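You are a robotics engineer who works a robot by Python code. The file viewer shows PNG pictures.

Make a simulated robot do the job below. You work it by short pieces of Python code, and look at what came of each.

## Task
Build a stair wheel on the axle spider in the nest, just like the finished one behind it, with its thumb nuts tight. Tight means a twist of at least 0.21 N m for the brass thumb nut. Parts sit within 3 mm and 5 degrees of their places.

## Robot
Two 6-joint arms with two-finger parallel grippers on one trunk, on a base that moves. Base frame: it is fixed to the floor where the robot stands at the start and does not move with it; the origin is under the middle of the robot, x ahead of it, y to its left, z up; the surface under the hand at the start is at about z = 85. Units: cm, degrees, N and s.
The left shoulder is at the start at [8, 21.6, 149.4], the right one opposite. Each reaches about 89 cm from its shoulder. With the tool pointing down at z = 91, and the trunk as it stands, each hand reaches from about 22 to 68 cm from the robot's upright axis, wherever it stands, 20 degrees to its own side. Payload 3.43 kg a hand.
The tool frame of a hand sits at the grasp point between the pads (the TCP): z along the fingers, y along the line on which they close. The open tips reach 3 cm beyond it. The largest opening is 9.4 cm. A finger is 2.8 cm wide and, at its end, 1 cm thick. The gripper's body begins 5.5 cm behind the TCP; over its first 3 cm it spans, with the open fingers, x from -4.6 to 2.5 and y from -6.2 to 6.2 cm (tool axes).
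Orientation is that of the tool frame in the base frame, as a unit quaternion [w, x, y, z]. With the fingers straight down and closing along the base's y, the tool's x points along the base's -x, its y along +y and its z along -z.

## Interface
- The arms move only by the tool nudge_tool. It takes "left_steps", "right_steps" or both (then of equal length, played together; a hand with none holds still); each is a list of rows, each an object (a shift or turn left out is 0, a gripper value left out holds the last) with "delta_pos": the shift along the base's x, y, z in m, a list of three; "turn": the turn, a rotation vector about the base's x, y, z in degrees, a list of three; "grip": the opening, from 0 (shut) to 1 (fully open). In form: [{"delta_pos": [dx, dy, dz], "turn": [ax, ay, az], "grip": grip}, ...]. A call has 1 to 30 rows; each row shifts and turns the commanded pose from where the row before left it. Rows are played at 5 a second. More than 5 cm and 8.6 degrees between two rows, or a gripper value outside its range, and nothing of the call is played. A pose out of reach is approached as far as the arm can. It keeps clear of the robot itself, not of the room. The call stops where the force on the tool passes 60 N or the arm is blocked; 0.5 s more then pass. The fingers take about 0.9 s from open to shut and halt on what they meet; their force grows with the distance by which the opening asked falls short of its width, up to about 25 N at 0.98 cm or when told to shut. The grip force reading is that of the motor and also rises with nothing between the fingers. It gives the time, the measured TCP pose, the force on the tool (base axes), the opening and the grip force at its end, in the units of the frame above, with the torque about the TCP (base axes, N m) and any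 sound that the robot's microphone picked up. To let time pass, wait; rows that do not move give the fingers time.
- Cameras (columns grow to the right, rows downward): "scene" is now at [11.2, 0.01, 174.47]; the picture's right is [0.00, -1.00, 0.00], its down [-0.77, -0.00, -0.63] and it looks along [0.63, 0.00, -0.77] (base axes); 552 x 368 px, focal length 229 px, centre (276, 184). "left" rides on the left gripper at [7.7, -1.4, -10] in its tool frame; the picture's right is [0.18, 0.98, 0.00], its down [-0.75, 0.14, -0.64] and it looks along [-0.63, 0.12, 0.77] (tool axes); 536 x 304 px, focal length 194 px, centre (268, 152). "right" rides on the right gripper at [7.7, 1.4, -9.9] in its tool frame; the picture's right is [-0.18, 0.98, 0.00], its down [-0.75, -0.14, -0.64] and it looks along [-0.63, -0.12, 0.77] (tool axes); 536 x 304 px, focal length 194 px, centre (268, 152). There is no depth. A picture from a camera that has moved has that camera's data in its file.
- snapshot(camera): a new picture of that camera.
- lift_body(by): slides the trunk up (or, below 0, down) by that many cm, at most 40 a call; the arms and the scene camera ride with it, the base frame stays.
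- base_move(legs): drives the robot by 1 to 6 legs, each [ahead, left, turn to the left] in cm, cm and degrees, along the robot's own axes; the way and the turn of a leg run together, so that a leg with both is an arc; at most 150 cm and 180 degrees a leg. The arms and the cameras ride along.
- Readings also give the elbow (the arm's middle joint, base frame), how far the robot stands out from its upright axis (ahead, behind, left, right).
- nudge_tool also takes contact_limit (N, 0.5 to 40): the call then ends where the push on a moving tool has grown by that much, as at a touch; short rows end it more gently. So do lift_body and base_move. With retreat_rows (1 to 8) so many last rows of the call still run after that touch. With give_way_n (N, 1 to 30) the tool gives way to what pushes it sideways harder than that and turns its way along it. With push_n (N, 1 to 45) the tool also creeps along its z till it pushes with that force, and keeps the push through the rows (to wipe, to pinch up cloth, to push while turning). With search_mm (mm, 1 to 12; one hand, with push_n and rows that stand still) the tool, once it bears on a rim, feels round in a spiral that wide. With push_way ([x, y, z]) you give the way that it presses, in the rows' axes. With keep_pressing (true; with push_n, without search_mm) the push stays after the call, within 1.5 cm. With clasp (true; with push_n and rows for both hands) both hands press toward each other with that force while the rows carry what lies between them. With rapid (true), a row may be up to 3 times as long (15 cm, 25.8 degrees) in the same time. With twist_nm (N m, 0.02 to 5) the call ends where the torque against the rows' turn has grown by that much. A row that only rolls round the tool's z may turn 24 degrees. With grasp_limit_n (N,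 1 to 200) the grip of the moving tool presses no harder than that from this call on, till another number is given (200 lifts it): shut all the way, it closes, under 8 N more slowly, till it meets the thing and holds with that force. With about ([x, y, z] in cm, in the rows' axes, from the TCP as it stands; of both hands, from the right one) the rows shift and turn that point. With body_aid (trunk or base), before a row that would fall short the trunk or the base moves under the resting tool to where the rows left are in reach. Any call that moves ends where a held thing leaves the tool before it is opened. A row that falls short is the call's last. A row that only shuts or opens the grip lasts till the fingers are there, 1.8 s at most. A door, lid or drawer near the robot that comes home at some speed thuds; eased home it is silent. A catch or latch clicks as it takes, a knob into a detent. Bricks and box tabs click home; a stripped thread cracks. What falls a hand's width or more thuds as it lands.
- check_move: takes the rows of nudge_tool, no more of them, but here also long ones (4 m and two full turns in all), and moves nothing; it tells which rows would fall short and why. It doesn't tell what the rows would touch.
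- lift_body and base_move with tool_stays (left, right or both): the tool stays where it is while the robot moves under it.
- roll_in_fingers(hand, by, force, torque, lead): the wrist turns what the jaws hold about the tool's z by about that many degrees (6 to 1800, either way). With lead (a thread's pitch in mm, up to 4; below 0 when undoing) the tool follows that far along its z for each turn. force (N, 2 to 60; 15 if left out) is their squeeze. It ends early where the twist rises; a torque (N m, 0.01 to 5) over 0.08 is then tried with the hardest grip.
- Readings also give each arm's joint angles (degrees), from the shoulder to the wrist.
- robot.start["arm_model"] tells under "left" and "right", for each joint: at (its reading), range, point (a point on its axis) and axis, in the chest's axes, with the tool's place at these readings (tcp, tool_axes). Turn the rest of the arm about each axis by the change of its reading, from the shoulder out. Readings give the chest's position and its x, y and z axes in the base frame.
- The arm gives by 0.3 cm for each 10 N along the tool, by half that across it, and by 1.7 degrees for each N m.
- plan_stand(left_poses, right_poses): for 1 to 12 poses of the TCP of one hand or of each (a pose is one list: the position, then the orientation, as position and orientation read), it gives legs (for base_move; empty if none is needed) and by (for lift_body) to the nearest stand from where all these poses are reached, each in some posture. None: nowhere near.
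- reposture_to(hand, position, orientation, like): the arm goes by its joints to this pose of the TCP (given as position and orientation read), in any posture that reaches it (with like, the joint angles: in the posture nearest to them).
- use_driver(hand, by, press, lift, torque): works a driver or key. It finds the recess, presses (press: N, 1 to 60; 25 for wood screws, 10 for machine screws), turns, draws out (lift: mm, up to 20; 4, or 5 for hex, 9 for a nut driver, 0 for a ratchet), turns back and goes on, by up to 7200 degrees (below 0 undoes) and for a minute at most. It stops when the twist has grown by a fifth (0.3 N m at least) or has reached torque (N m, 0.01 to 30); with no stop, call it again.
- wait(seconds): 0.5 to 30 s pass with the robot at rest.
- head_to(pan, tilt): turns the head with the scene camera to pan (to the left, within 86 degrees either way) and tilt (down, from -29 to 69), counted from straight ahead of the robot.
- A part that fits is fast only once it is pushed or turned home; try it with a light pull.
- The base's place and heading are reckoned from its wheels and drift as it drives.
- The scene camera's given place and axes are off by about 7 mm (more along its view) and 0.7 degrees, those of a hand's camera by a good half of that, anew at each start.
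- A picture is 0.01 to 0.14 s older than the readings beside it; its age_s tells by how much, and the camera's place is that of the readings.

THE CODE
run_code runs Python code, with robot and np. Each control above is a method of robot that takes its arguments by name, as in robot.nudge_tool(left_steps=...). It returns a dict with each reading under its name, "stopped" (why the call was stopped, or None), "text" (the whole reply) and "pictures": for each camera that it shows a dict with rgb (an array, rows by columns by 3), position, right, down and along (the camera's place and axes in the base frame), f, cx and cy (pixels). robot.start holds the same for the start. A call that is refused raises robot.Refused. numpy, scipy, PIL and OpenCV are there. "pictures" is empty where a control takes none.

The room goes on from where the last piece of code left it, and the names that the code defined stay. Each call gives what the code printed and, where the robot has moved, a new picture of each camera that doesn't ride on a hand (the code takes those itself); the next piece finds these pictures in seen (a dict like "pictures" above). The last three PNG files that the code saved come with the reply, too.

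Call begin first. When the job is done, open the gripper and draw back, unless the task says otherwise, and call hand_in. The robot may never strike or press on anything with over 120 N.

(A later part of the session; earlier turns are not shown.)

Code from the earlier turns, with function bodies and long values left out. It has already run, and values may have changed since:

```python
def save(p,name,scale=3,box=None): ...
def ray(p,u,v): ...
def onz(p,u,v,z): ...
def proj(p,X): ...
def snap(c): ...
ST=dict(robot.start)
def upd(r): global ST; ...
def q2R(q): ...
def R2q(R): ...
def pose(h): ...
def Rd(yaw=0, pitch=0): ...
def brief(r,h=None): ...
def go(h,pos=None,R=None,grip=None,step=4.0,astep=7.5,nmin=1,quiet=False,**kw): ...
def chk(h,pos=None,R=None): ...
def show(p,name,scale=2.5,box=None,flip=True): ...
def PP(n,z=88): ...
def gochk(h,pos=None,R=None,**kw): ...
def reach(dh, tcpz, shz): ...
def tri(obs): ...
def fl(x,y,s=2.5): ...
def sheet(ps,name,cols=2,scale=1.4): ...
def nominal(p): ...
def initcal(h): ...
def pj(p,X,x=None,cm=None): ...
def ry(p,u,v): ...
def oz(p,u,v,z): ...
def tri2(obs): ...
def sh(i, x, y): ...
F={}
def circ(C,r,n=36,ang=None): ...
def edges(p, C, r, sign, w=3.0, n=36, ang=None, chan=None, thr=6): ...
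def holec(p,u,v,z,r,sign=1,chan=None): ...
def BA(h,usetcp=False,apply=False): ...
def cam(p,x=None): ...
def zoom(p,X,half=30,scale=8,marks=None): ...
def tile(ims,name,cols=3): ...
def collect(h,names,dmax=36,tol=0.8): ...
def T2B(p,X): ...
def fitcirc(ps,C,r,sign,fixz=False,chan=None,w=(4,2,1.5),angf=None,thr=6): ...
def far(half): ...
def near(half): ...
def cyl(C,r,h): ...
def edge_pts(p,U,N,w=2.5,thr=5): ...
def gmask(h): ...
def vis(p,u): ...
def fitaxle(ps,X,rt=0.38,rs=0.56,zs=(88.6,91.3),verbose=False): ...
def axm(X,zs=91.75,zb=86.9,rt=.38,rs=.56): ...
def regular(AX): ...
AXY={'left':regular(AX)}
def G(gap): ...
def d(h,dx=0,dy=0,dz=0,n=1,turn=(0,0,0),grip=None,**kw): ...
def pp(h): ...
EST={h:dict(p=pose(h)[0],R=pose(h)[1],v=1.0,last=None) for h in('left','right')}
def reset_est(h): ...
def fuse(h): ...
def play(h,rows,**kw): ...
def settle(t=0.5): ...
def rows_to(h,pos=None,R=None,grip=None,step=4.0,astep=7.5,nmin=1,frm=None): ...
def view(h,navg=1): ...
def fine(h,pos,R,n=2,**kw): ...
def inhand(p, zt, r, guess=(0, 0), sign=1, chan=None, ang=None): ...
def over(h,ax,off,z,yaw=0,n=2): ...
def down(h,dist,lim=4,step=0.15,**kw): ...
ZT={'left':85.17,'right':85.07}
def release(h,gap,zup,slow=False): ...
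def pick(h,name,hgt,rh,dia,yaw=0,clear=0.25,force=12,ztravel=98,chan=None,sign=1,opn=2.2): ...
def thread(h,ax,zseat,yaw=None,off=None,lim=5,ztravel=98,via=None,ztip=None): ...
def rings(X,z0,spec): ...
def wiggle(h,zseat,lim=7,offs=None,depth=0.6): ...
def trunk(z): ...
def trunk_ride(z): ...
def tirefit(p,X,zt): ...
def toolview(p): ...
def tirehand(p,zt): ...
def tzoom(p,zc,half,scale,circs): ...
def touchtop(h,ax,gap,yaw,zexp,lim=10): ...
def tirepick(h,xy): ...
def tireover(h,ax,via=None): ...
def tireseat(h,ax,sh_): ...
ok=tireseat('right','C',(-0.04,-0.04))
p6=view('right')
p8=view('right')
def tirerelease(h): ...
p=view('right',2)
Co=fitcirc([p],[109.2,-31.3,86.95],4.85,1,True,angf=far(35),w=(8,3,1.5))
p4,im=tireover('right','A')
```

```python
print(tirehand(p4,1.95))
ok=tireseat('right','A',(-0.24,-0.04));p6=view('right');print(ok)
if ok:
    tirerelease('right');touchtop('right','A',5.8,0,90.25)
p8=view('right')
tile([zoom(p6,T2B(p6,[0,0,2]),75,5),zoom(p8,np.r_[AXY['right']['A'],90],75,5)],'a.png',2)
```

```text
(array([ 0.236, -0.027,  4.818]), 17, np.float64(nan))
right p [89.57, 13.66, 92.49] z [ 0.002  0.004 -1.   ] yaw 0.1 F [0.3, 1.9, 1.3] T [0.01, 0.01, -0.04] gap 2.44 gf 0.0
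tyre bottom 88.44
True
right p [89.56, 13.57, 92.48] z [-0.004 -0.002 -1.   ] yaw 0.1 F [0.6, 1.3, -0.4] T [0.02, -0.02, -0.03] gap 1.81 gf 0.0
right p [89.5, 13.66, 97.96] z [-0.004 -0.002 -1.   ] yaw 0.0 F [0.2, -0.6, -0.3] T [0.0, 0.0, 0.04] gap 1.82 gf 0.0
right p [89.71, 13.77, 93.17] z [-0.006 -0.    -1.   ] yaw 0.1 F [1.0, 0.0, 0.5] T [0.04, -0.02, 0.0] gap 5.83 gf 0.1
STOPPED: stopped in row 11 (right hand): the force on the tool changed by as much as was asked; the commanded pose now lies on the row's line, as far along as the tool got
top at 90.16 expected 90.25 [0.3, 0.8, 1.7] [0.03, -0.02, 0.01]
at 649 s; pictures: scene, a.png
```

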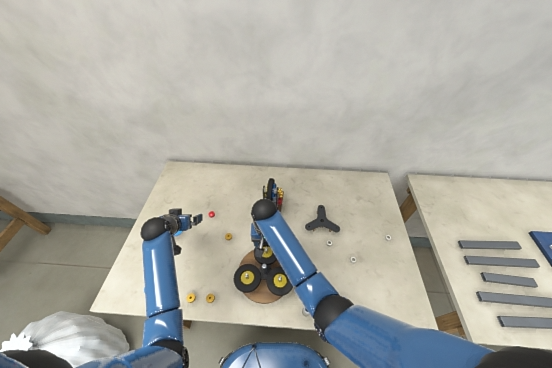

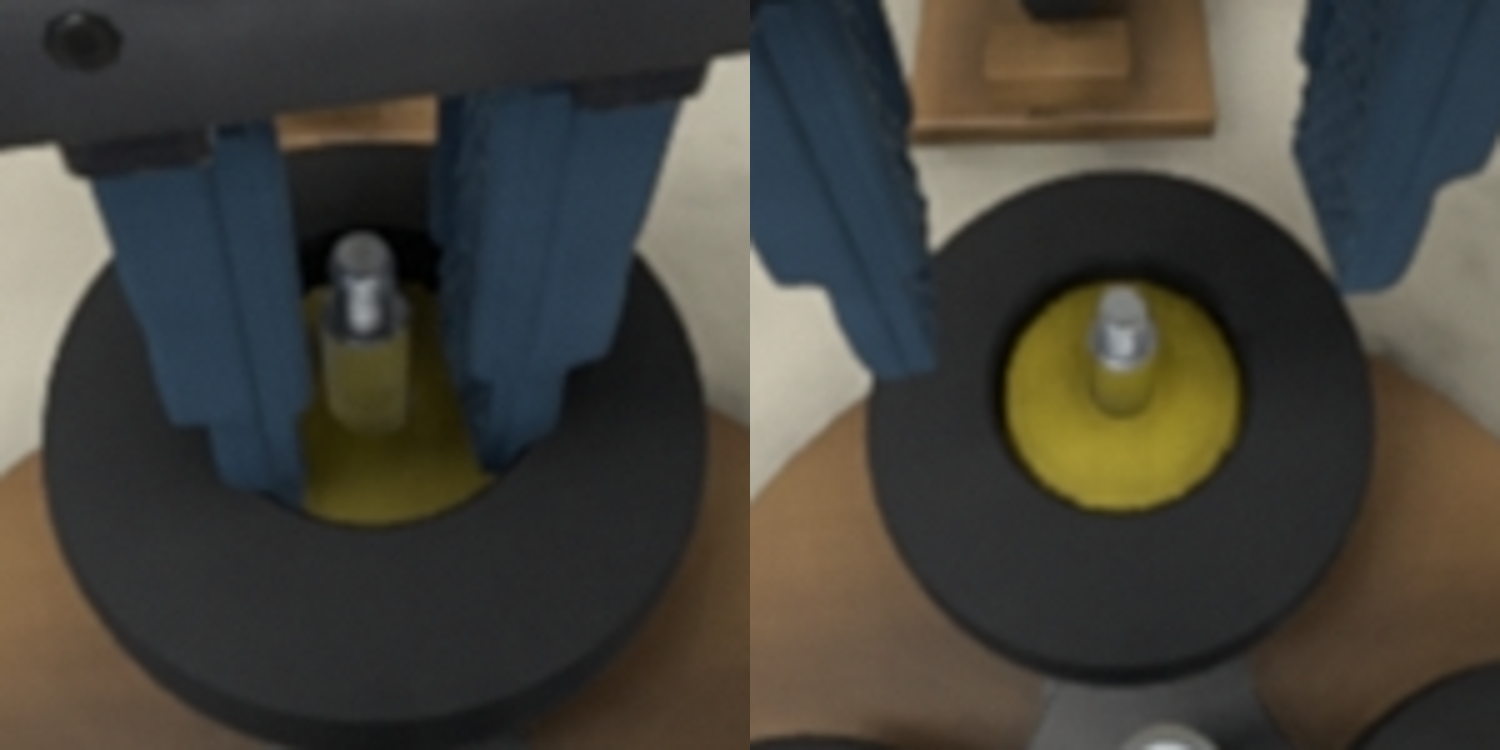

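```python
go('right',[84,-6,99],Rd(0),quiet=True)
H=pick('right','blue2',1.15,0.6,5.9,clear=0.55,force=18)
tile([zoom(H['p'],T2B(H['p'],[0,0,2.2]),55,7)],'b.png',1)
p,p2,zz=thread('right','C',89.65,lim=7,ztravel=99)
if zz>90.2: p2=wiggle('right',89.65)
tile([zoom(q,T2B(q,[0,0,2.2]),55,7) for q in(p,p2)],'a.png',2)
```

```text
seen (array([ 71.419, -13.242,  86.24 ]), np.float64(0.6039365109703865), np.float64(0.005647189080986853), 36)
right p [71.47, -13.2, 88.65] z [ 0.     0.004 -1.   ] yaw -0.2 F [-0.8, -0.5, 0.1] T [0.05, 0.03, 0.04] gap 5.61 gf 17.0
inhand (array([-0.03 , -0.035,  2.393]), np.float64(0.607), np.float64(0.006), 36) bottom 3.56
right p [71.37, -13.27, 92.6] z [ 0.     0.004 -1.   ] yaw -0.2 F [0.4, -0.1, 0.6] T [-0.02, 0.0, 0.01] gap 5.61 gf 16.3
inhand lifted (array([-0.051, -0.038,  2.393]), np.float64(0.59), np.float64(0.014), 23)
right p [79.12, 8.68, 95.5] z [-0.002 -0.002 -1.   ] yaw 0.2 F [-0.3, -0.3, 1.3] T [0.02, 0.02, -0.02] gap 5.61 gf 16.0
STOPPED: stopped in row 10 (right hand): the force on the tool changed by as much as was asked; the commanded pose now lies on the row's line, as far along as the tool got
right p [79.11, 8.67, 95.5] z [-0.002 -0.002 -1.   ] yaw 0.2 F [-0.2, 0.0, 1.6] T [0.02, -0.02, -0.02] gap 5.61 gf 16.5
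bottom of part at 91.94 expected 89.65
[0 0] z 91.93 [0.5, -0.7, 1.2] True
[-0.07  0.  ] z 91.93 [0.3, -0.6, 0.7] True
[ 0.   -0.08] z 91.86 [0.2, -0.9, 0.9] True
[0.07 0.  ] z 91.97 [-0.4, -0.5, 1.6] True
[0.   0.08] z 91.92 [0.5, 0.0, 1.2] True
[-0.12 -0.1 ] z 91.91 [-0.9, 0.3, 0.7] True
[ 0.12 -0.1 ] z 91.94 [0.0, -1.2, 0.0] True
[0.12 0.1 ] z 91.87 [-0.5, -0.9, 1.2] True
[-0.12  0.1 ] z 91.2 [-0.2, -0.1, -0.9] False
right p [79.03, 8.66, 93.27] z [-0.002 -0.002 -1.   ] yaw 0.2 F [0.0, 0.6, 1.1] T [0.01, -0.01, -0.01] gap 5.61 gf 16.6
STOPPED: stopped in row 9 (right hand): the force on the tool changed by as much as was asked; the commanded pose now lies on the row's line, as far along as the tool got
bottom of part at 89.71 expected 89.65
at 697 s; pictures: scene, b.png, a.png
```

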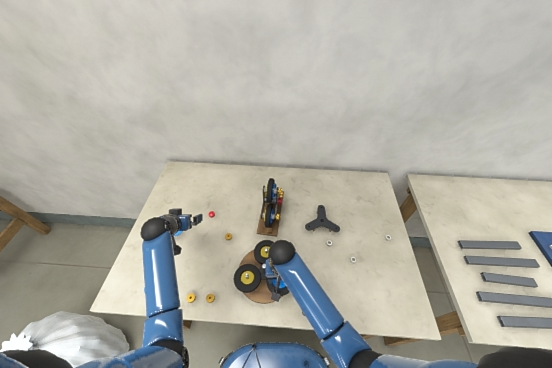

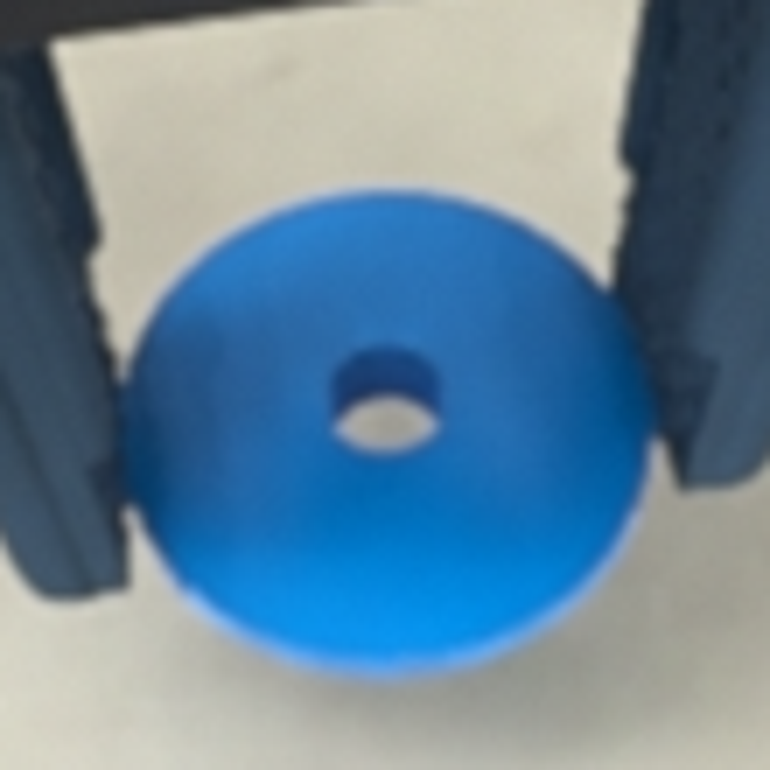

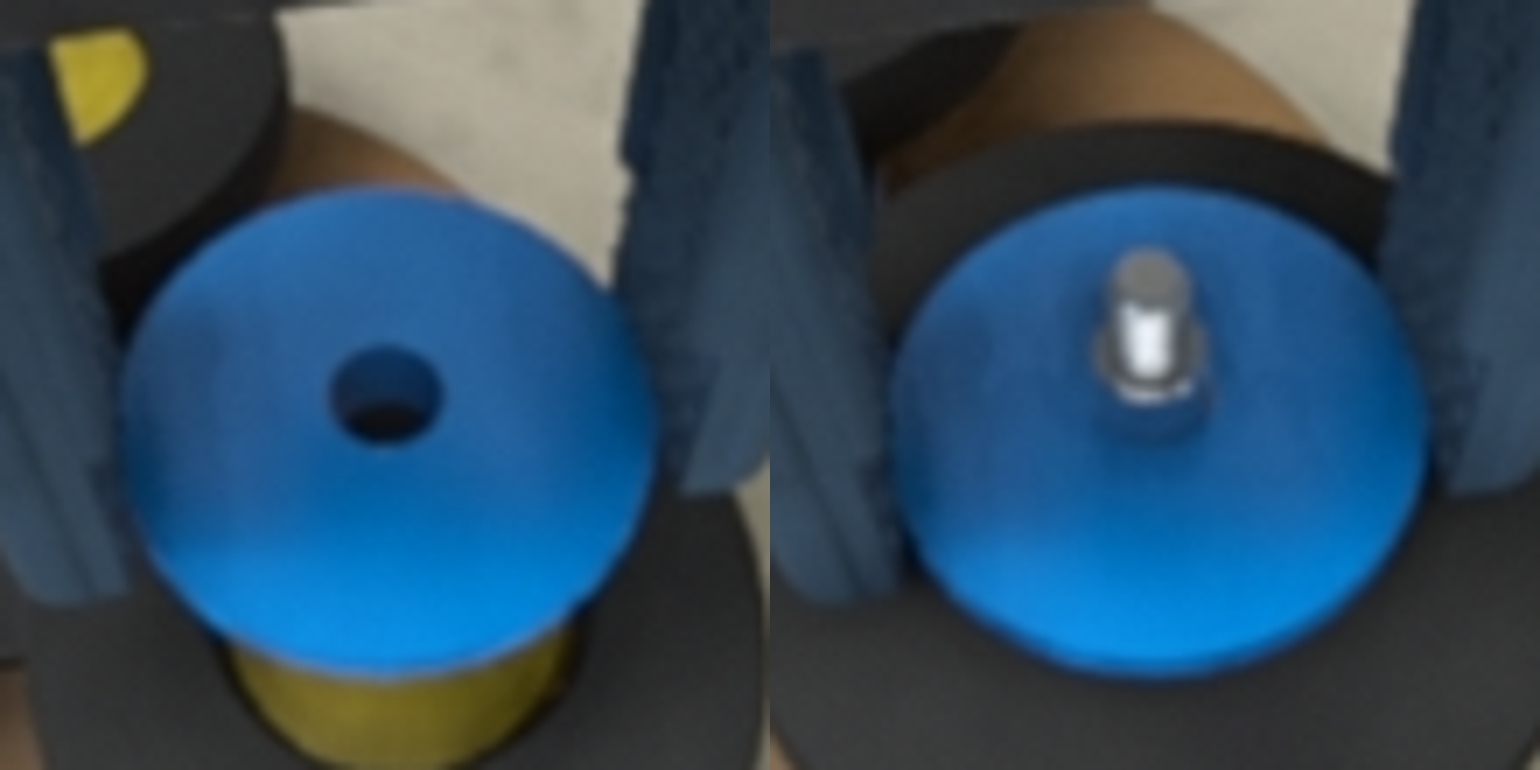

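```python
d('right',dz=0.12);release('right',6.9,98)
pa=view('right')
go('right',[78,-12,99],Rd(0),grip=1,quiet=True)
gochk('left',[86,50,100],Rd(0))
AXY['left']['B']=np.array([80.15,20.5])
H=pick('left','blue3',1.17,0.6,5.9,clear=0.55,force=18)
p,p2,zz=thread('left','B',89.75,lim=7,ztravel=99)
if zz>90.3: p2=wiggle('left',89.75)
tile([zoom(pa,np.r_[AXY['right']['C'],90.5],55,7),zoom(p2,T2B(p2,[0,0,2.2]),55,7)],'a.png',2)
```

```text
left p [85.81, 50.09, 99.88] z [ 0.004 -0.004 -1.   ] yaw 0.1 F [0.3, 0.0, 0.0] T [-0.03, 0.02, 0.0] gap 9.37 gf 0.1
seen (array([77.887, 55.426, 86.36 ]), np.float64(0.6207901386916794), np.float64(0.00518380881271231), 36)
left p [78.04, 55.46, 88.7] z [ 0.002 -0.004 -1.   ] yaw 0.1 F [-0.1, -0.1, -0.1] T [0.02, -0.04, 0.0] gap 5.6 gf 15.2
inhand (array([ 0.039, -0.018,  2.38 ]), np.float64(0.629), np.float64(0.005), 36) bottom 3.57
left p [77.97, 55.54, 92.74] z [ 0.002 -0.004 -1.   ] yaw 0.1 F [0.3, 0.9, 0.0] T [0.01, -0.02, -0.01] gap 5.6 gf 15.8
inhand lifted (array([ 0.027, -0.015,  2.38 ]), np.float64(0.622), np.float64(0.031), 27)
left p [80.21, 20.53, 93.34] z [-0.002  0.    -1.   ] yaw -0.5 F [0.4, 0.0, 1.1] T [-0.01, -0.04, 0.03] gap 5.6 gf 16.2
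STOPPED: stopped in row 20 (left hand): the force on the tool changed by as much as was asked; the commanded pose now lies on the row's line, as far along as the tool got
left p [80.21, 20.53, 93.34] z [-0.002  0.    -1.   ] yaw -0.5 F [-0.3, 0.1, 0.8] T [0.04, 0.01, 0.0] gap 5.6 gf 16.1
bottom of part at 89.77 expected 89.75
at 727 s; pictures: scene, a.png
```

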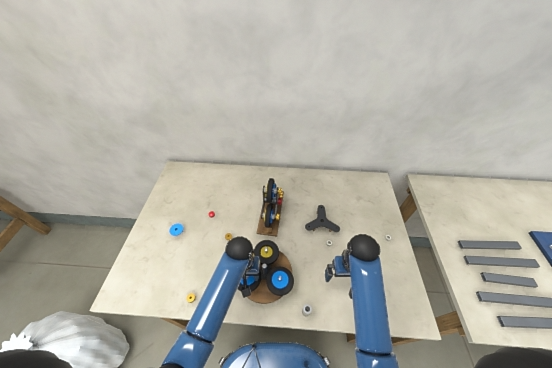

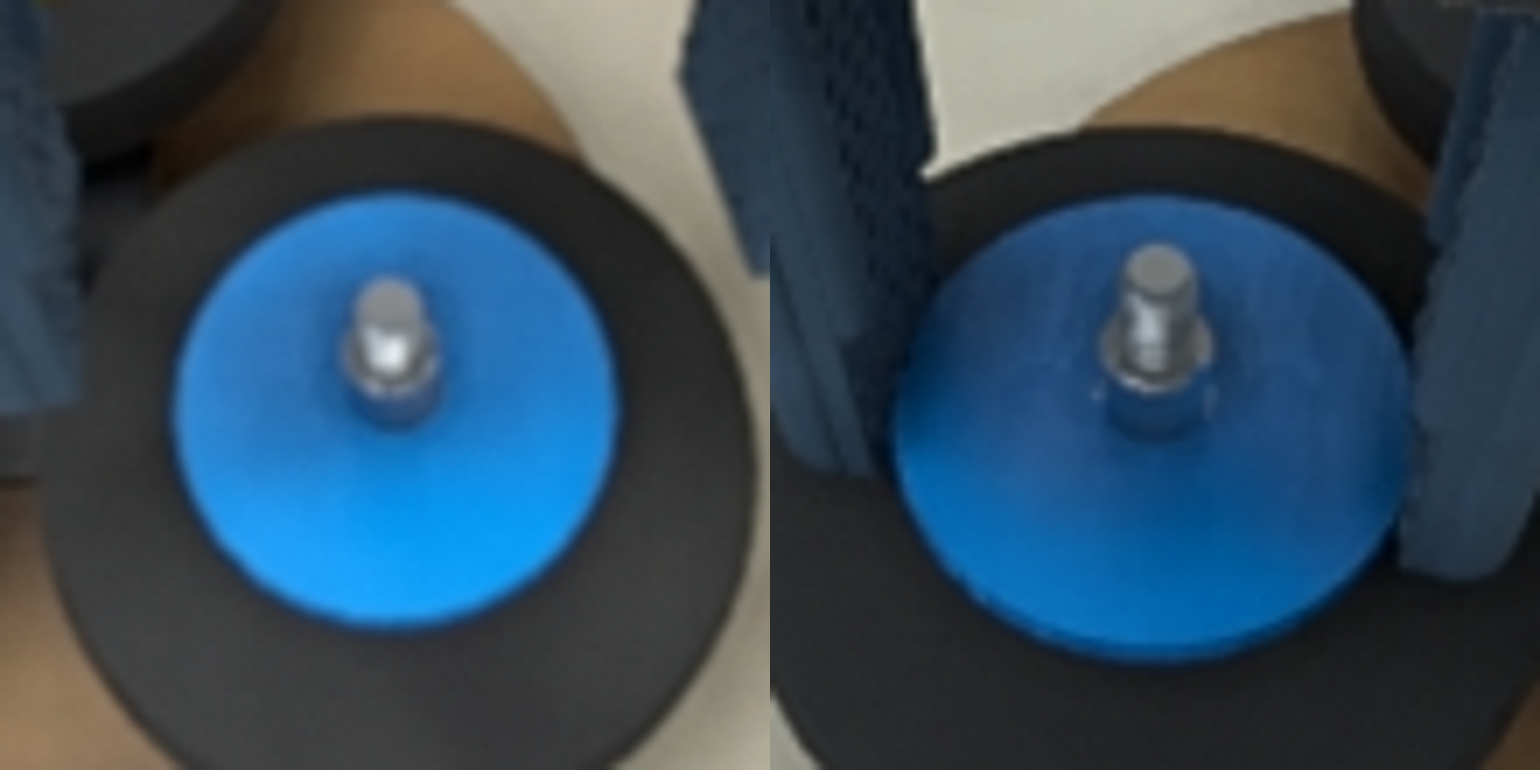

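```python
d('left',dz=0.12);release('left',6.9,98)
pa=view('left')
gochk('right',[88,-18,101],Rd(0,35))
go('left',[88,36,98],Rd(0),quiet=True)
gochk('left',[98,50,97],Rd(0))
trunk(141)
H=pick('left','blue1',1.17,0.6,5.9,clear=0.55,force=18,ztravel=95)
gochk('left',[92,40,95],Rd(0))
trunk(150.2)
AXY['left']['A']=np.array([89.78,13.72])
p,p2,zz=thread('left','A',89.75,lim=7,ztravel=99,via=(89.7,30))
if zz>90.3: p2=wiggle('left',89.75)
tile([zoom(pa,np.r_[AXY['left']['B'],90.5],55,7),zoom(p2,T2B(p2,[0,0,2.2]),55,7)],'a.png',2)
```

```text
right p [87.69, -17.88, 101.0] z [ 0.574  0.003 -0.819] yaw 0.1 F [-0.4, 0.0, -0.2] T [0.01, -0.04, 0.01] gap 9.39 gf 0.0
left p [97.64, 49.85, 96.98] z [-0.002  0.    -1.   ] yaw -0.1 F [0.1, 0.0, 0.2] T [0.0, 0.02, 0.01] gap 6.88 gf 0.1
left p [97.7, 49.86, 96.8] z [-0.002  0.    -1.   ] yaw -0.0 F [-0.1, 0.6, 0.4] T [0.0, 0.0, 0.01] gap 6.88 gf 0.2
right p [87.86, -17.83, 101.04] z [ 0.572  0.    -0.82 ] yaw -0.0 F [-0.9, 0.3, -0.8] T [0.0, -0.01, -0.03] gap 9.39 gf 0.0
chest [41.67, 10.75, 140.97] elbows [68.65, 38.9, 110.57] [47.86, -10.26, 104.5] None
seen (array([101.496,  52.832,  86.36 ]), np.float64(0.6228088474354416), np.float64(0.004539468704792428), 36)
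left p [101.33, 53.07, 88.74] z [ 0.006  0.    -1.   ] yaw -0.0 F [0.2, -0.9, 1.4] T [-0.02, -0.01, 0.01] gap 5.64 gf 16.4
inhand (array([-0.052, -0.021,  2.374]), np.float64(0.627), np.float64(0.005), 36) bottom 3.56
left p [101.53, 52.89, 92.91] z [ 0.006  0.002 -1.   ] yaw -0.1 F [0.4, 0.4, -1.1] T [0.04, -0.02, 0.04] gap 5.64 gf 16.6
inhand lifted (array([-0.076, -0.02 ,  2.374]), np.float64(0.608), np.float64(0.023), 28)
left p [91.77, 39.89, 94.83] z [-0.002  0.002 -1.   ] yaw -0.0 F [0.1, 0.2, -0.1] T [0.0, 0.0, 0.0] gap 5.64 gf 16.8
left p [91.71, 39.87, 94.7] z [-0.002  0.004 -1.   ] yaw -0.0 F [-0.5, 0.5, -0.2] T [0.01, 0.0, -0.01] gap 5.64 gf 16.3
right p [87.84, -17.95, 100.97] z [ 0.572  0.005 -0.82 ] yaw 0.3 F [0.1, -0.4, 1.2] T [0.01, 0.03, 0.0] gap 9.39 gf 0.1
chest [41.73, 10.87, 150.29] elbows [60.52, 34.22, 115.39] [45.18, -9.78, 114.24] None
left p [89.9, 13.71, 95.37] z [ 0.004 -0.004 -1.   ] yaw -0.0 F [0.4, -0.6, 1.5] T [0.01, -0.05, 0.0] gap 5.63 gf 16.4
STOPPED: stopped in row 11 (left hand): the force on the tool changed by as much as was asked; the commanded pose now lies on the row's line, as far along as the tool got
left p [89.83, 13.79, 95.35] z [ 0.004 -0.004 -1.   ] yaw -0.0 F [0.1, -0.4, -0.6] T [0.01, 0.02, 0.01] gap 5.63 gf 16.7
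bottom of part at 91.79 expected 89.75
[0 0] z 91.86 [0.3, -0.7, 0.1] True
[-0.07  0.  ] z 91.2 [-3.2, 0.8, 0.8] False
left p [89.78, 13.78, 93.29] z [ 0.004 -0.004 -1.   ] yaw -0.0 F [-2.6, 0.5, 1.6] T [0.0, 0.06, -0.05] gap 5.63 gf 16.4
STOPPED: stopped in row 9 (left hand): the force on the tool changed by as much as was asked; the commanded pose now lies on the row's line, as far along as the tool got
bottom of part at 89.72 expected 89.75
at 771 s; pictures: scene, a.png
```

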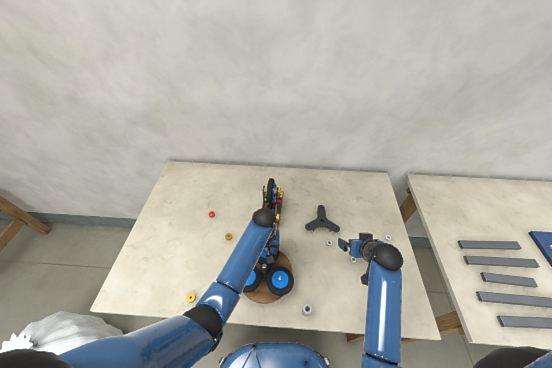

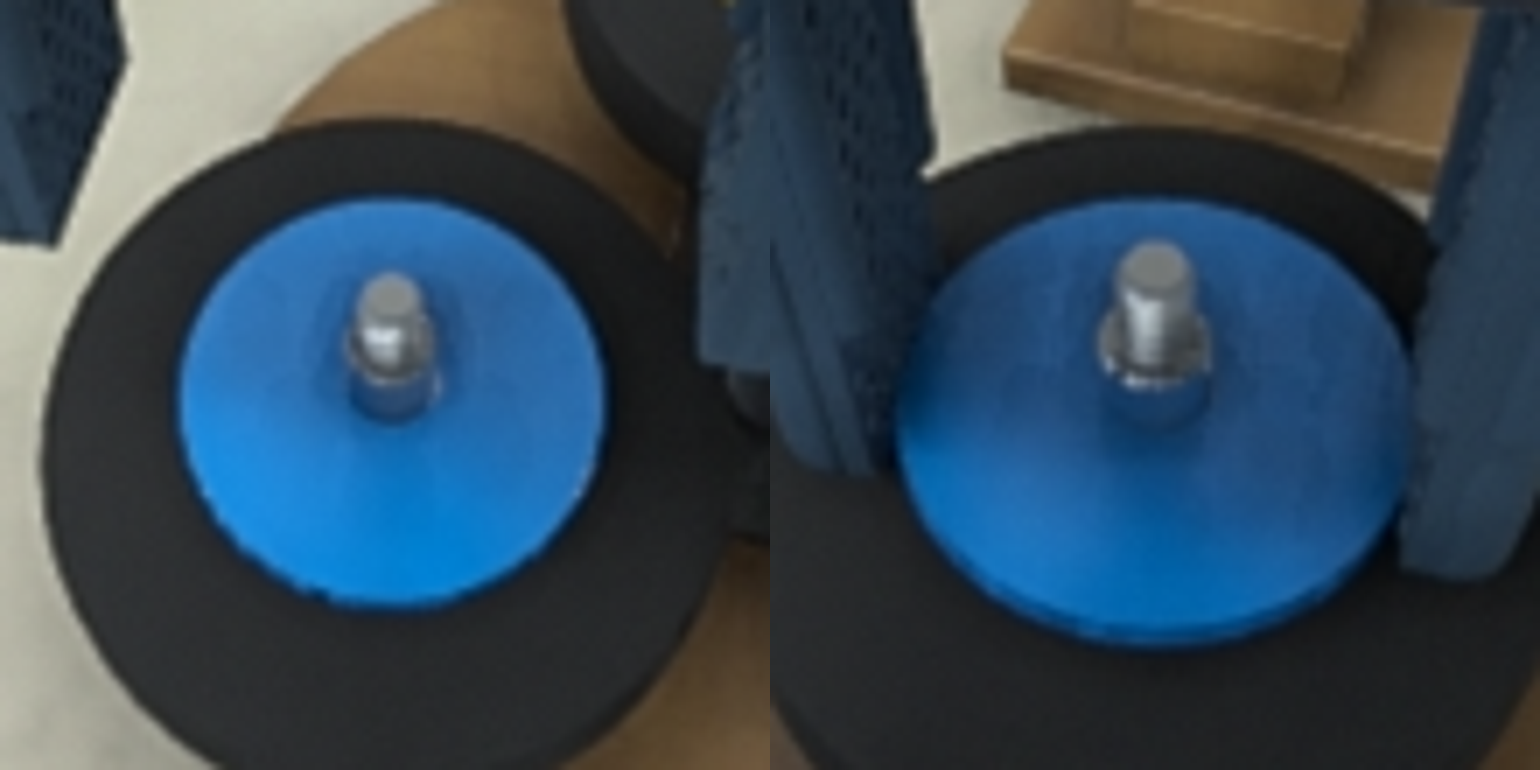

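```python
d('left',0.08,0,0.12);release('left',6.9,98)
def touchtop(h,ax,gap,yaw,zexp,lim=10):
    go(h,[*AXY[h][ax],98],Rd(yaw),grip=G(gap),quiet=True);settle(1)
    go(h,[*AXY[h][ax],max(zexp+3.6,0)],Rd(yaw),quiet=True,step=0.6,contact_limit=6);settle()
    r=down(h,1.3,lim=lim,step=0.1);settle();z=pose(h)[0][2];print(ax,'top at',round(z-3,2),'expected',zexp,[l for l in r['text'].split('\n') if 'sound' in l or 'heard' in l or 'click' in l])
    go(h,[*EST[h]['p'][:2],98],None,quiet=True,step=1.5)
AXY['left']['C']=np.array([79.0,8.8])
for ax in 'ABC': touchtop('left',ax,2.6,0,90.75,lim=15)
go('left',[80,14.4,98],Rd(0),grip=1,quiet=True);p=view('left',2);show(p,'a.png')
go('left',[80,42,99],Rd(0),quiet=True)
```

```text
left p [89.92, 13.63, 93.75] z [-0.002 -0.002 -1.   ] yaw 0.0 F [0.2, -0.1, 0.9] T [-0.01, 0.02, 0.0] gap 2.64 gf 0.0
STOPPED: stopped in row 13 (left hand): the force on the tool changed by as much as was asked; the commanded pose now lies on the row's line, as far along as the tool got
A top at 90.75 expected 90.75 ['heard: snap']
left p [80.31, 20.39, 93.7] z [ 0.002  0.002 -1.   ] yaw -0.1 F [1.1, 0.1, 1.5] T [-0.03, -0.02, -0.01] gap 2.64 gf 0.0
STOPPED: stopped in row 13 (left hand): the force on the tool changed by as much as was asked; the commanded pose now lies on the row's line, as far along as the tool got
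B top at 90.7 expected 90.75 ['heard: snap']
left p [79.09, 8.54, 93.73] z [ 0.002  0.002 -1.   ] yaw 0.0 F [-1.4, 4.4, 12.5] T [0.17, 0.02, -0.03] gap 2.64 gf 0.1
C top at 90.73 expected 90.75 ['heard: snap']
at 807 s; pictures: scene, a.png
```

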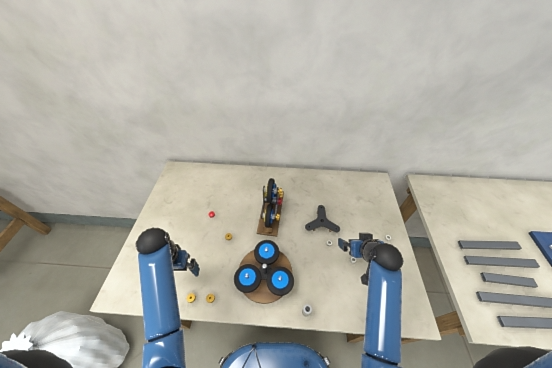

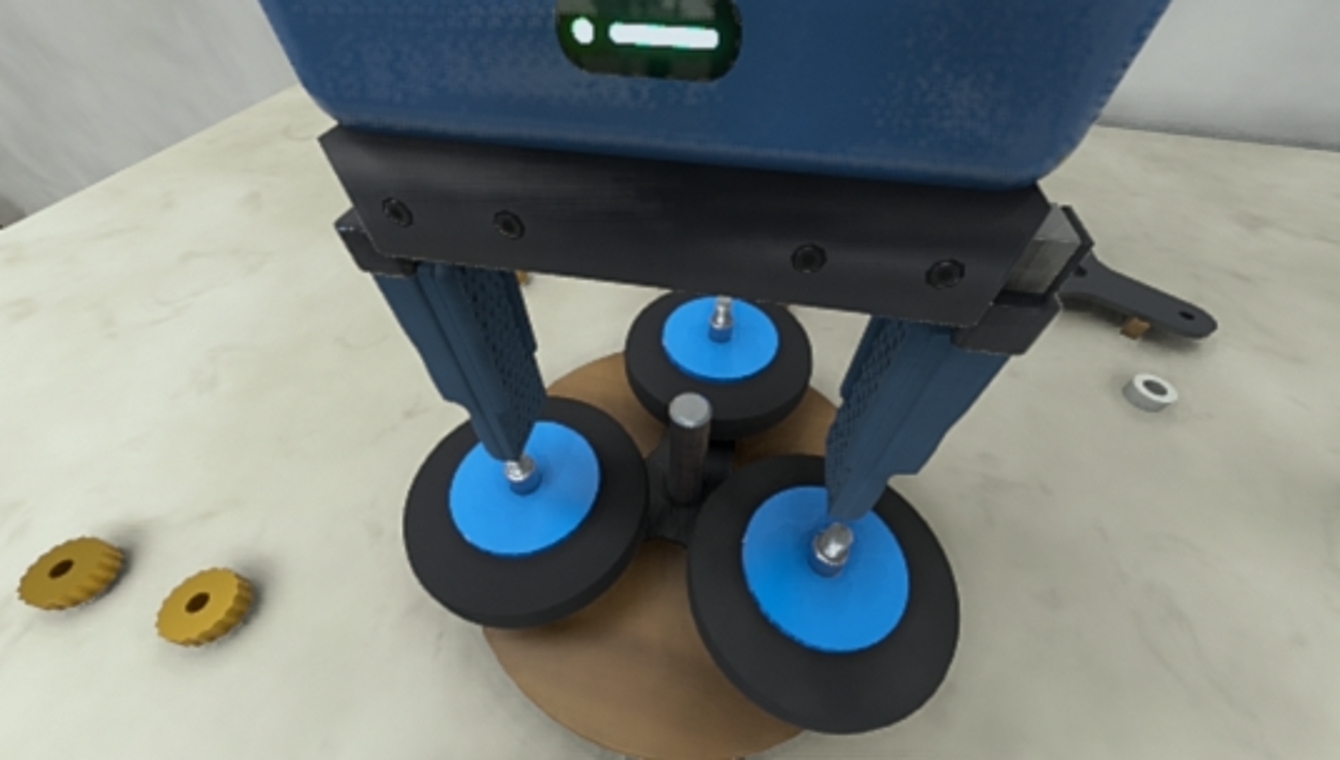

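```python
def upd(r):
    for k,v in r.items():
        if k not in('pictures',): ST[k]=v
    for l in r.get('text','').split('\n'):
        if l.startswith('heard'): print('   >>',l,'at',r.get('clock'))
    return r
gochk('right',[82,-4,99],Rd(0))
AXY['right']['C']=np.array([79.03,8.72])
for ax in 'CBA': touchtop('right',ax,2.6,0,90.6,lim=24)
go('right',[82,10,98],Rd(0),grip=1,quiet=True)
SV=[]
for pos,yaw in [([74,-1,98],0),([70,-1,96],0),([70,-3,96],60)]:
    if gochk('right',pos,Rd(yaw),quiet=True) is not None: SV.append(view('right',2))
sheet(SV,'a.png')
```

```text
right p [82.02, -4.16, 99.06] z [ 0.    -0.006 -1.   ] yaw -0.0 F [0.1, 0.3, 0.4] T [0.01, 0.01, -0.01] gap 9.39 gf 0.0
right p [79.0, 9.09, 93.66] z [ 0.008 -0.006 -1.   ] yaw 0.2 F [-1.4, -3.5, 20.6] T [-0.13, 0.13, 0.0] gap 2.6 gf 0.8
C top at 90.66 expected 90.6 []
right p [80.37, 20.61, 93.59] z [-0.     0.002 -1.   ] yaw 0.1 F [-0.9, -4.6, 20.5] T [-0.25, 0.0, -0.01] gap 2.61 gf 0.3
B top at 90.59 expected 90.6 []
right p [89.93, 13.76, 93.65] z [ 0.004  0.    -1.   ] yaw 0.2 F [-1.2, -3.9, 18.4] T [-0.14, 0.14, 0.03] gap 2.61 gf 0.5
A top at 90.65 expected 90.6 []
at 844 s; pictures: scene, a.png
```

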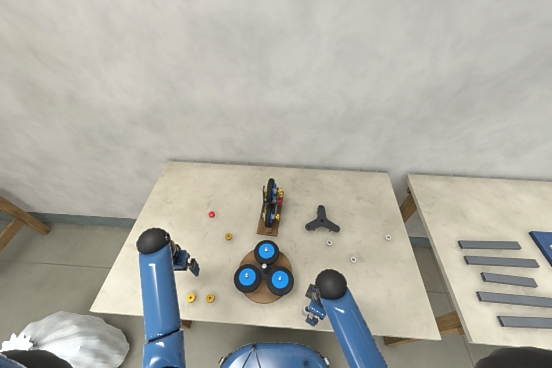

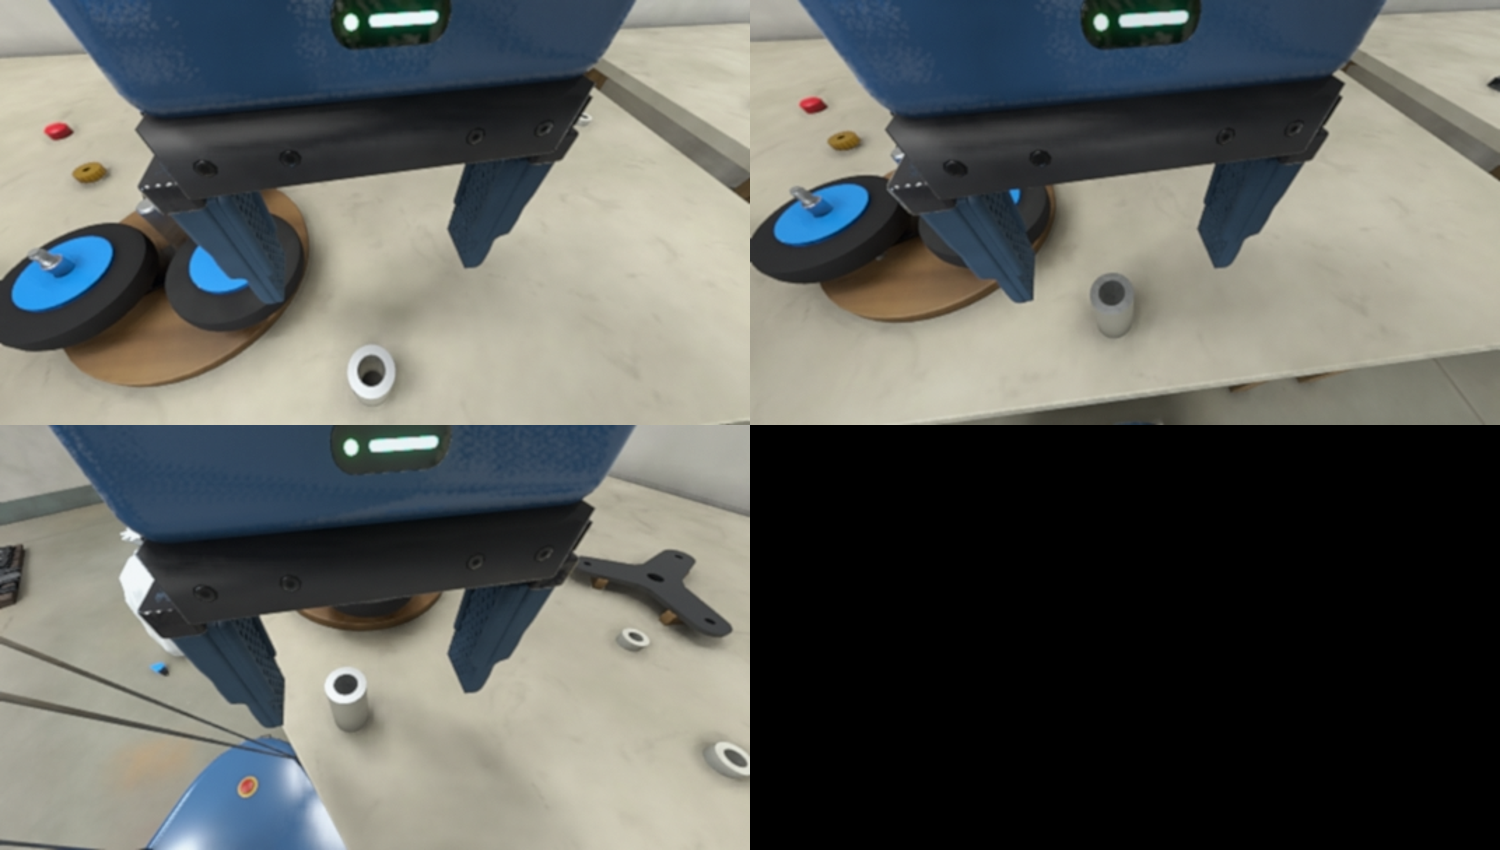

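```python
Xs,e=tri2([(SV[0],*sh(0,371,371)),(SV[1],*sh(0,1111,292)),(SV[2],*sh(0,346,684))]);print(Xs,e)
print(fitcirc(SV,Xs,0.83,1,False));o=fitcirc(SV,Xs,0.83,1,False);F['sleeve']=o[0]
hs=o[0][2]-ZT['right'];print('height',hs)
go('right',[70,-1,96],Rd(0),quiet=True)
H=pick('right','sleeve',5.0,0.83,2.8,clear=3.8,force=18,ztravel=96)
tile([zoom(H['p'],T2B(H['p'],[0,0,3.2]),55,7),zoom(SV[2],Xs-[0,0,2],55,7,[cyl(np.r_[o[0][:2],90.07],1.4,5)])],'a.png',2)
```

```text
[69.835 -0.239 89.95 ] [[0.0, 1.2], [0.0, 0.2], [0.9, -0.6]]
(array([69.79 , -0.247, 89.966]), np.float64(0.823), 0.017, 106)
height 4.896071730594329
seen (array([69.732, -0.32 , 90.09 ]), np.float64(0.8265443494009647), np.float64(0.006511596857597144), 36)
right p [69.82, -0.19, 91.8] z [ 0.002  0.002 -1.   ] yaw 0.2 F [0.1, -0.1, 0.7] T [-0.03, 0.0, -0.02] gap 2.71 gf 15.1
inhand (array([-0.001, -0.058,  1.759]), np.float64(0.839), np.float64(0.023), 29) bottom 6.78
right p [69.77, -0.02, 95.84] z [ 0.002  0.002 -1.   ] yaw 0.2 F [0.0, -0.5, -0.5] T [0.01, 0.01, -0.01] gap 2.71 gf 15.8
inhand lifted None
at 857 s; pictures: scene, a.png
```

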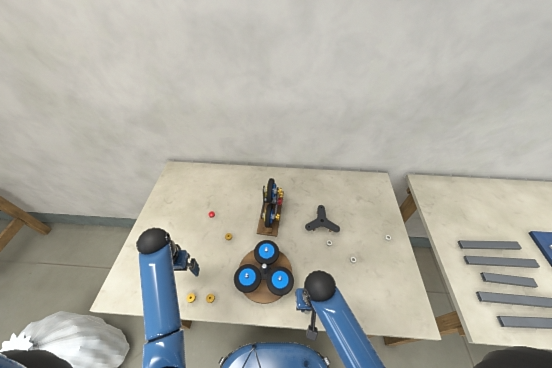

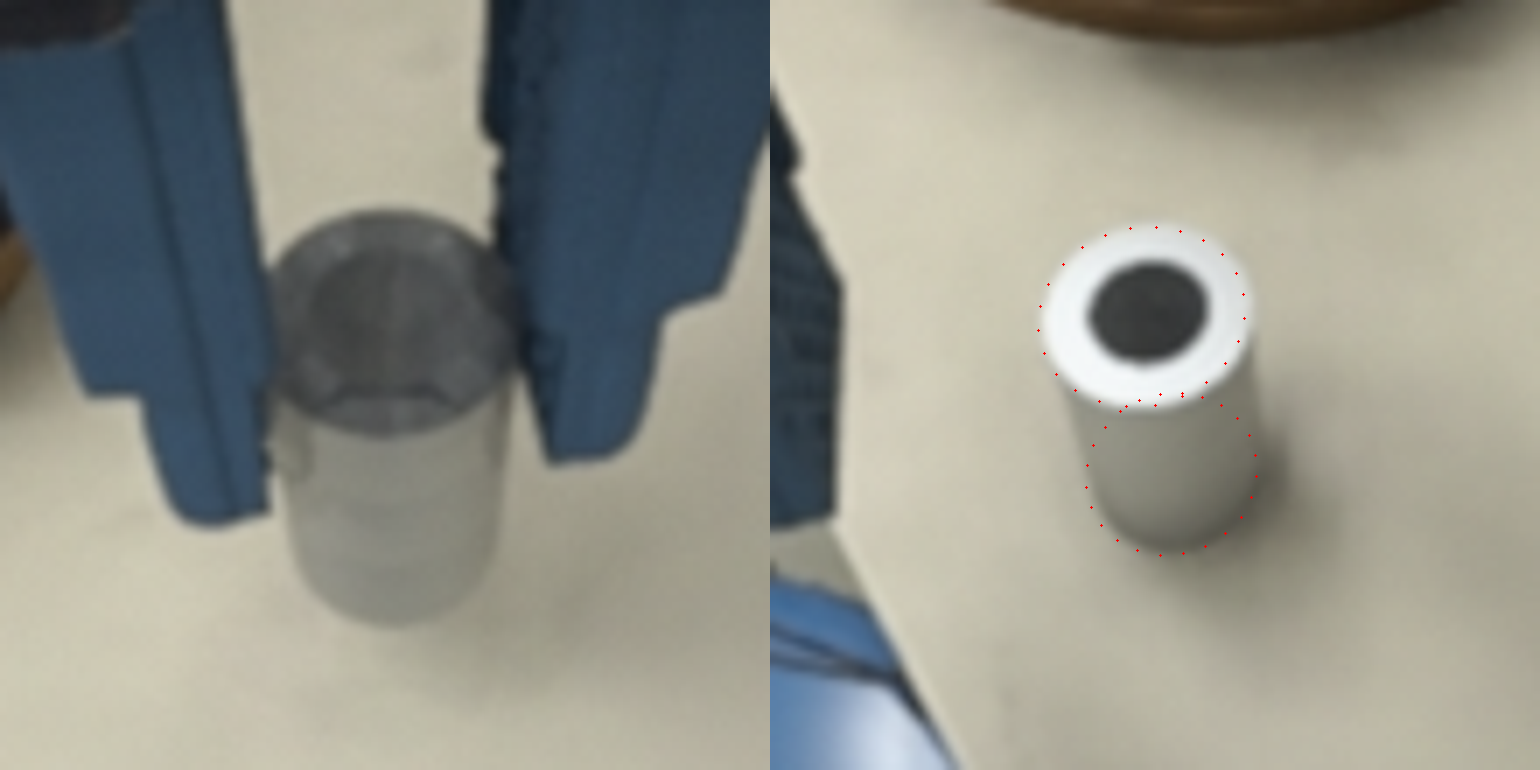

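```python
go('right',[70,-0.2,101.5],Rd(0),quiet=True)
ms=[]
for pos in ([83,10,101.5],[87.5,14.3,101.5],[83,18.5,101.5]):
    gochk('right',pos,Rd(0),quiet=True);p=view('right',2);p['tp']=(p['tp']+p['est'])/2
    o=fitcirc([p],[*AXY['right']['M'],93.1],0.8,0,True,angf=far(100),w=(3,1.5));print(o);ms.append((p,o))
tile([zoom(p,o[0],25,10,[circ(o[0],o[1])]) for p,o in ms],'a.png')
```

```text
(array([83.176, 14.188, 93.1  ]), np.float64(0.778), 0.014, 24)
(array([83.14 , 14.158, 93.1  ]), np.float64(0.735), 0.008, 24)
(array([83.055, 14.325, 93.1  ]), np.float64(0.843), 0.006, 24)
at 863 s; pictures: scene, a.png
```

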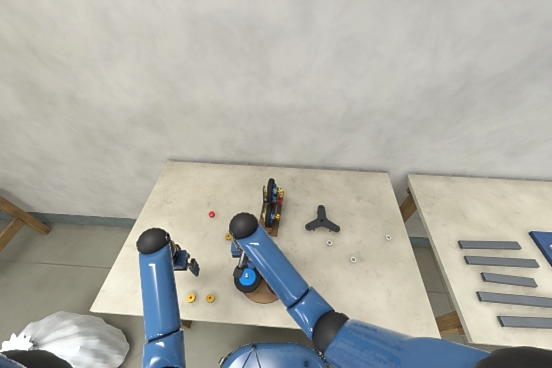

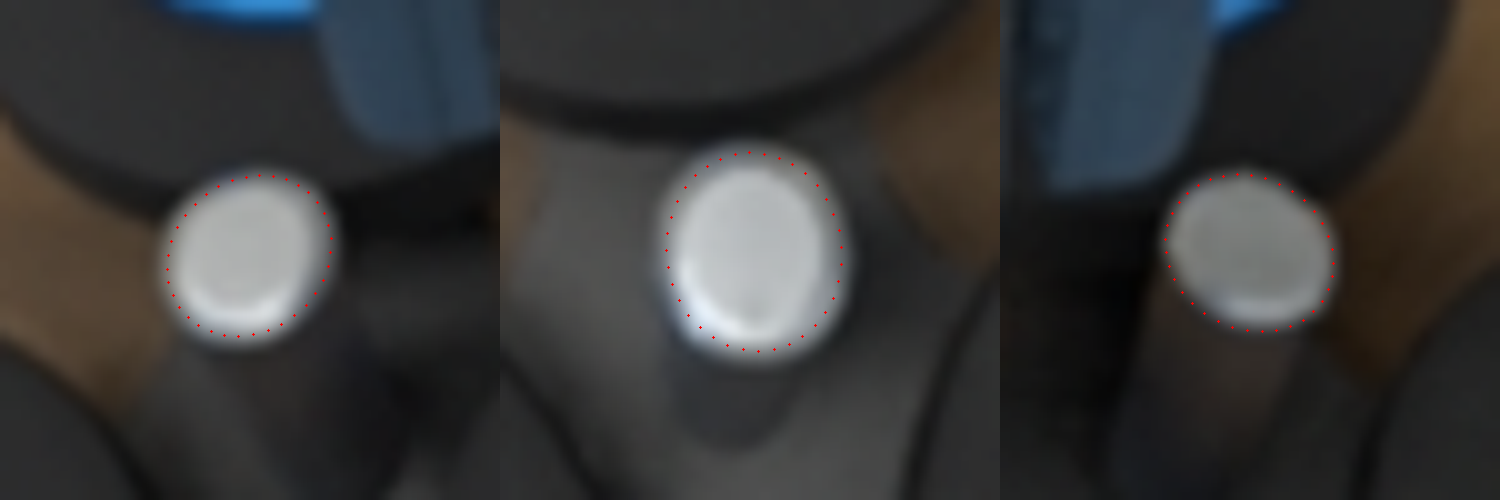

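```python
AXY['right']['M']=np.array([83.1,14.24])
p,p2,zz=thread('right','M',86.75,lim=6,ztravel=101.5,ztip=93.15,off=(0.05,-0.03))
if zz>92.5: p2=wiggle('right',86.75,lim=6) or view('right')
brief(ST,'right')
tile([zoom(q,T2B(q,[0,0,4]),55,7) for q in(p,p2)],'a.png',2)
```

```text
right p [83.08, 14.12, 93.46] z [ 0.002  0.004 -1.   ] yaw 0.0 F [0.1, 2.7, 3.1] T [0.05, 0.01, 0.01] gap 2.71 gf 14.8
right p [83.08, 14.12, 93.46] z [ 0.002  0.002 -1.   ] yaw 0.0 F [-1.1, 1.6, 3.4] T [0.12, -0.01, 0.04] gap 2.71 gf 14.3
bottom of part at 86.68 expected 86.75
right p [83.08, 14.12, 93.46] z [ 0.002  0.002 -1.   ] yaw 0.0 F [-1.1, 1.6, 3.4] T [0.12, -0.01, 0.04] gap 2.71 gf 14.3
at 876 s; pictures: scene, a.png
```

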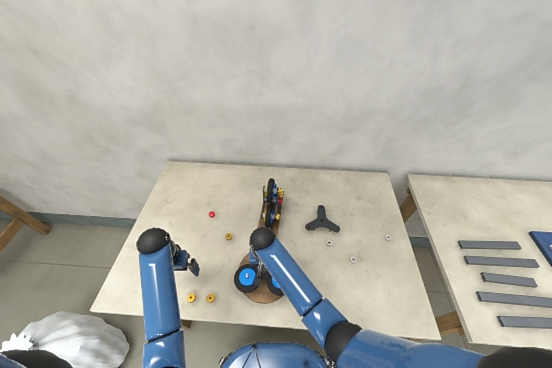

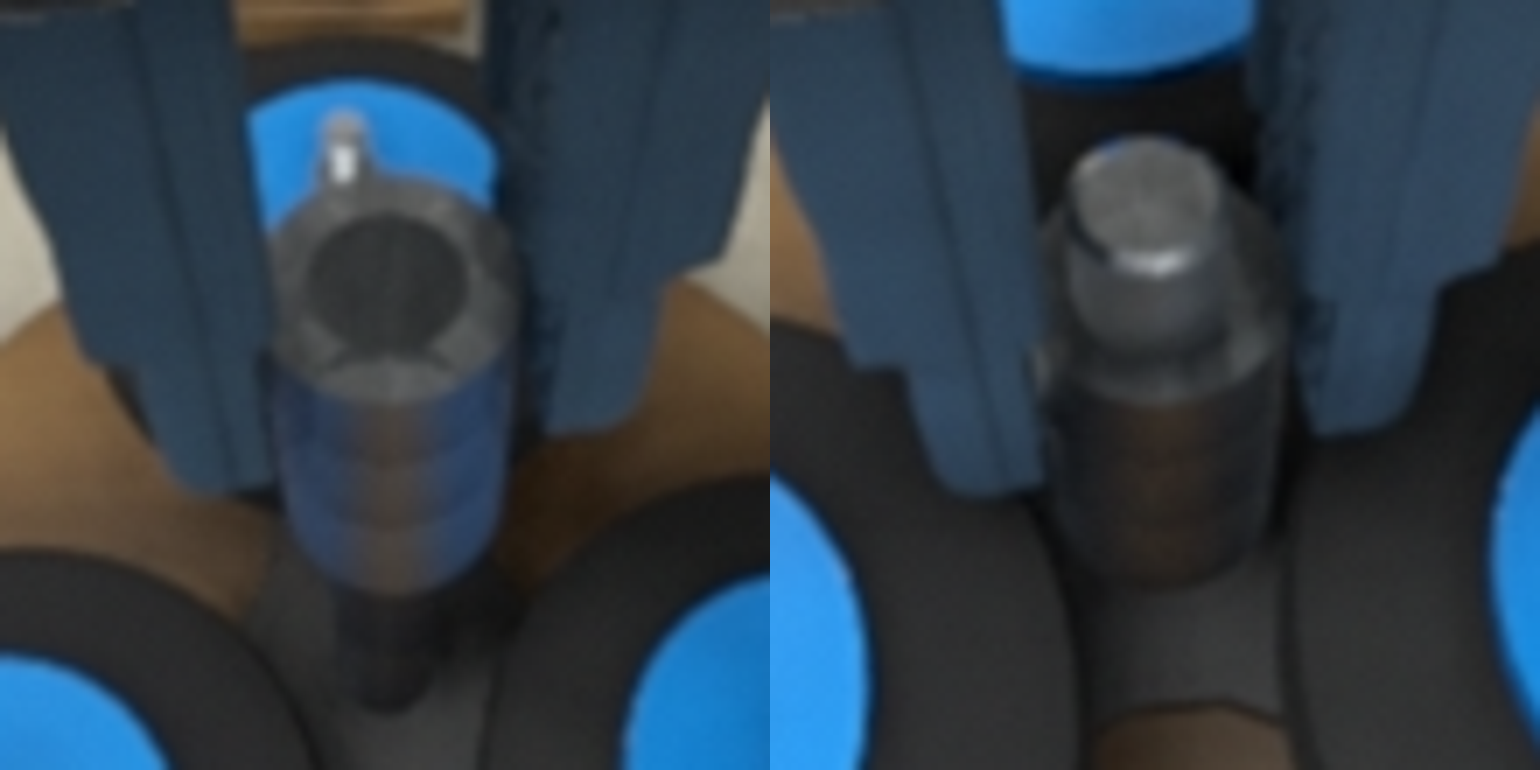

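```python
d('right',0,0.08,0.1);release('right',3.8,98)
def spacer(name,ax,ztr=98,via=None):
    H=pick('right',name,1.0,0.6,2.2,force=15,ztravel=ztr)
    return H
def inhand_y(H):
    o=H['o']
    if o is None or o[2]>0.03 or o[3]<25:
        q=holec(H['p1'],*pj(H['p1'],np.r_[F[H['name']][:2],ZT['right']+1.02]),H['p1']['tp'][2]-H['zt'],0.6)
        t=H['p1']['tR'].inv().apply(q[0]-H['p1']['tp']);print('open-jaw offset',t);return np.array([t[0],-0.03])
    return o[0][:2]
ims=[]
for name,ax,via in (('w4','A',(89,-4)),('w5','B',None)):
    go('right',[88,-4,98],Rd(0),quiet=True)
    H=spacer(name,ax)
    p,p2,zz=thread('right',ax,90.62,lim=6,off=inhand_y(H),via=via)
    if zz>91.1: p2=wiggle('right',90.62,lim=6,depth=0.5)
    assert p2 is not None and p2['tp'][2]-H['zb']<90.9
    ims.append(zoom(p2,T2B(p2,[0,0,2.2]),40,8))
    d('right',dz=0.08);release('right',3.6,98)
tile(ims,'a.png',2)
```

```text
seen (array([ 94.981, -12.267,  86.09 ]), np.float64(0.6033166243020466), np.float64(0.005088559728515888), 36)
right p [94.78, -12.19, 88.35] z [-0.004 -0.006 -1.   ] yaw 0.0 F [0.4, -0.8, 0.3] T [-0.01, 0.0, -0.02] gap 2.08 gf 14.4
inhand (array([-0.083, -0.029,  2.233]), np.float64(0.61), np.float64(0.014), 29) bottom 3.25
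right p [94.95, -12.35, 92.46] z [-0.004 -0.004 -1.   ] yaw 0.0 F [-0.4, -0.8, 0.4] T [0.02, 0.0, 0.04] gap 2.08 gf 14.6
inhand lifted None
right p [89.88, 13.59, 95.15] z [ 0.     0.004 -1.   ] yaw -0.0 F [1.5, -0.2, 1.3] T [0.01, -0.02, 0.01] gap 2.08 gf 14.4
STOPPED: stopped in row 10 (right hand): the force on the tool changed by as much as was asked; the commanded pose now lies on the row's line, as far along as the tool got
right p [89.87, 13.59, 95.14] z [ 0.     0.004 -1.   ] yaw -0.0 F [0.5, 0.4, 0.5] T [0.0, 0.03, 0.01] gap 2.08 gf 14.5
bottom of part at 91.89 expected 90.62
[0 0] z 91.9 [-0.3, -0.3, 0.6] True
[-0.07  0.  ] z 91.32 [-3.4, -0.7, 1.5] False
right p [89.75, 13.74, 94.03] z [ 0.004  0.002 -1.   ] yaw 0.0 F [0.3, -0.5, -0.1] T [-0.01, -0.04, -0.03] gap 2.08 gf 14.4
STOPPED: stopped in row 5 (right hand): the force on the tool changed by as much as was asked; the commanded pose now lies on the row's line, as far along as the tool got
bottom of part at 90.78 expected 90.62
seen (array([ 87.831, -20.739,  86.09 ]), np.float64(0.6070502286032317), np.float64(0.006548125299794477), 36)
right p [88.02, -20.84, 88.31] z [ 0.    -0.004 -1.   ] yaw -0.0 F [-0.1, -0.1, 0.2] T [0.0, -0.01, -0.01] gap 2.09 gf 14.1
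inhand (array([ 0.148, -0.022,  2.227]), np.float64(0.604), np.float64(0.007), 19) bottom 3.25
right p [88.0, -20.58, 92.34] z [ 0.    -0.004 -1.   ] yaw -0.0 F [-0.2, 0.7, 0.0] T [-0.03, 0.0, 0.03] gap 2.09 gf 14.0
inhand lifted None
open-jaw offset [0.143 0.118 2.227]
right p [80.36, 20.31, 94.13] z [ 0.  0. -1.] yaw -0.0 F [-0.1, 0.3, 1.1] T [0.0, -0.03, 0.0] gap 2.09 gf 13.9
STOPPED: stopped in row 15 (right hand): the force on the tool changed by as much as was asked; the commanded pose now lies on the row's line, as far along as the tool got
right p [80.36, 20.32, 94.13] z [ 0.  0. -1.] yaw -0.0 F [-0.4, -0.1, 0.7] T [0.01, 0.0, -0.01] gap 2.09 gf 13.8
bottom of part at 90.88 expected 90.62
at 941 s; pictures: scene, a.png
```

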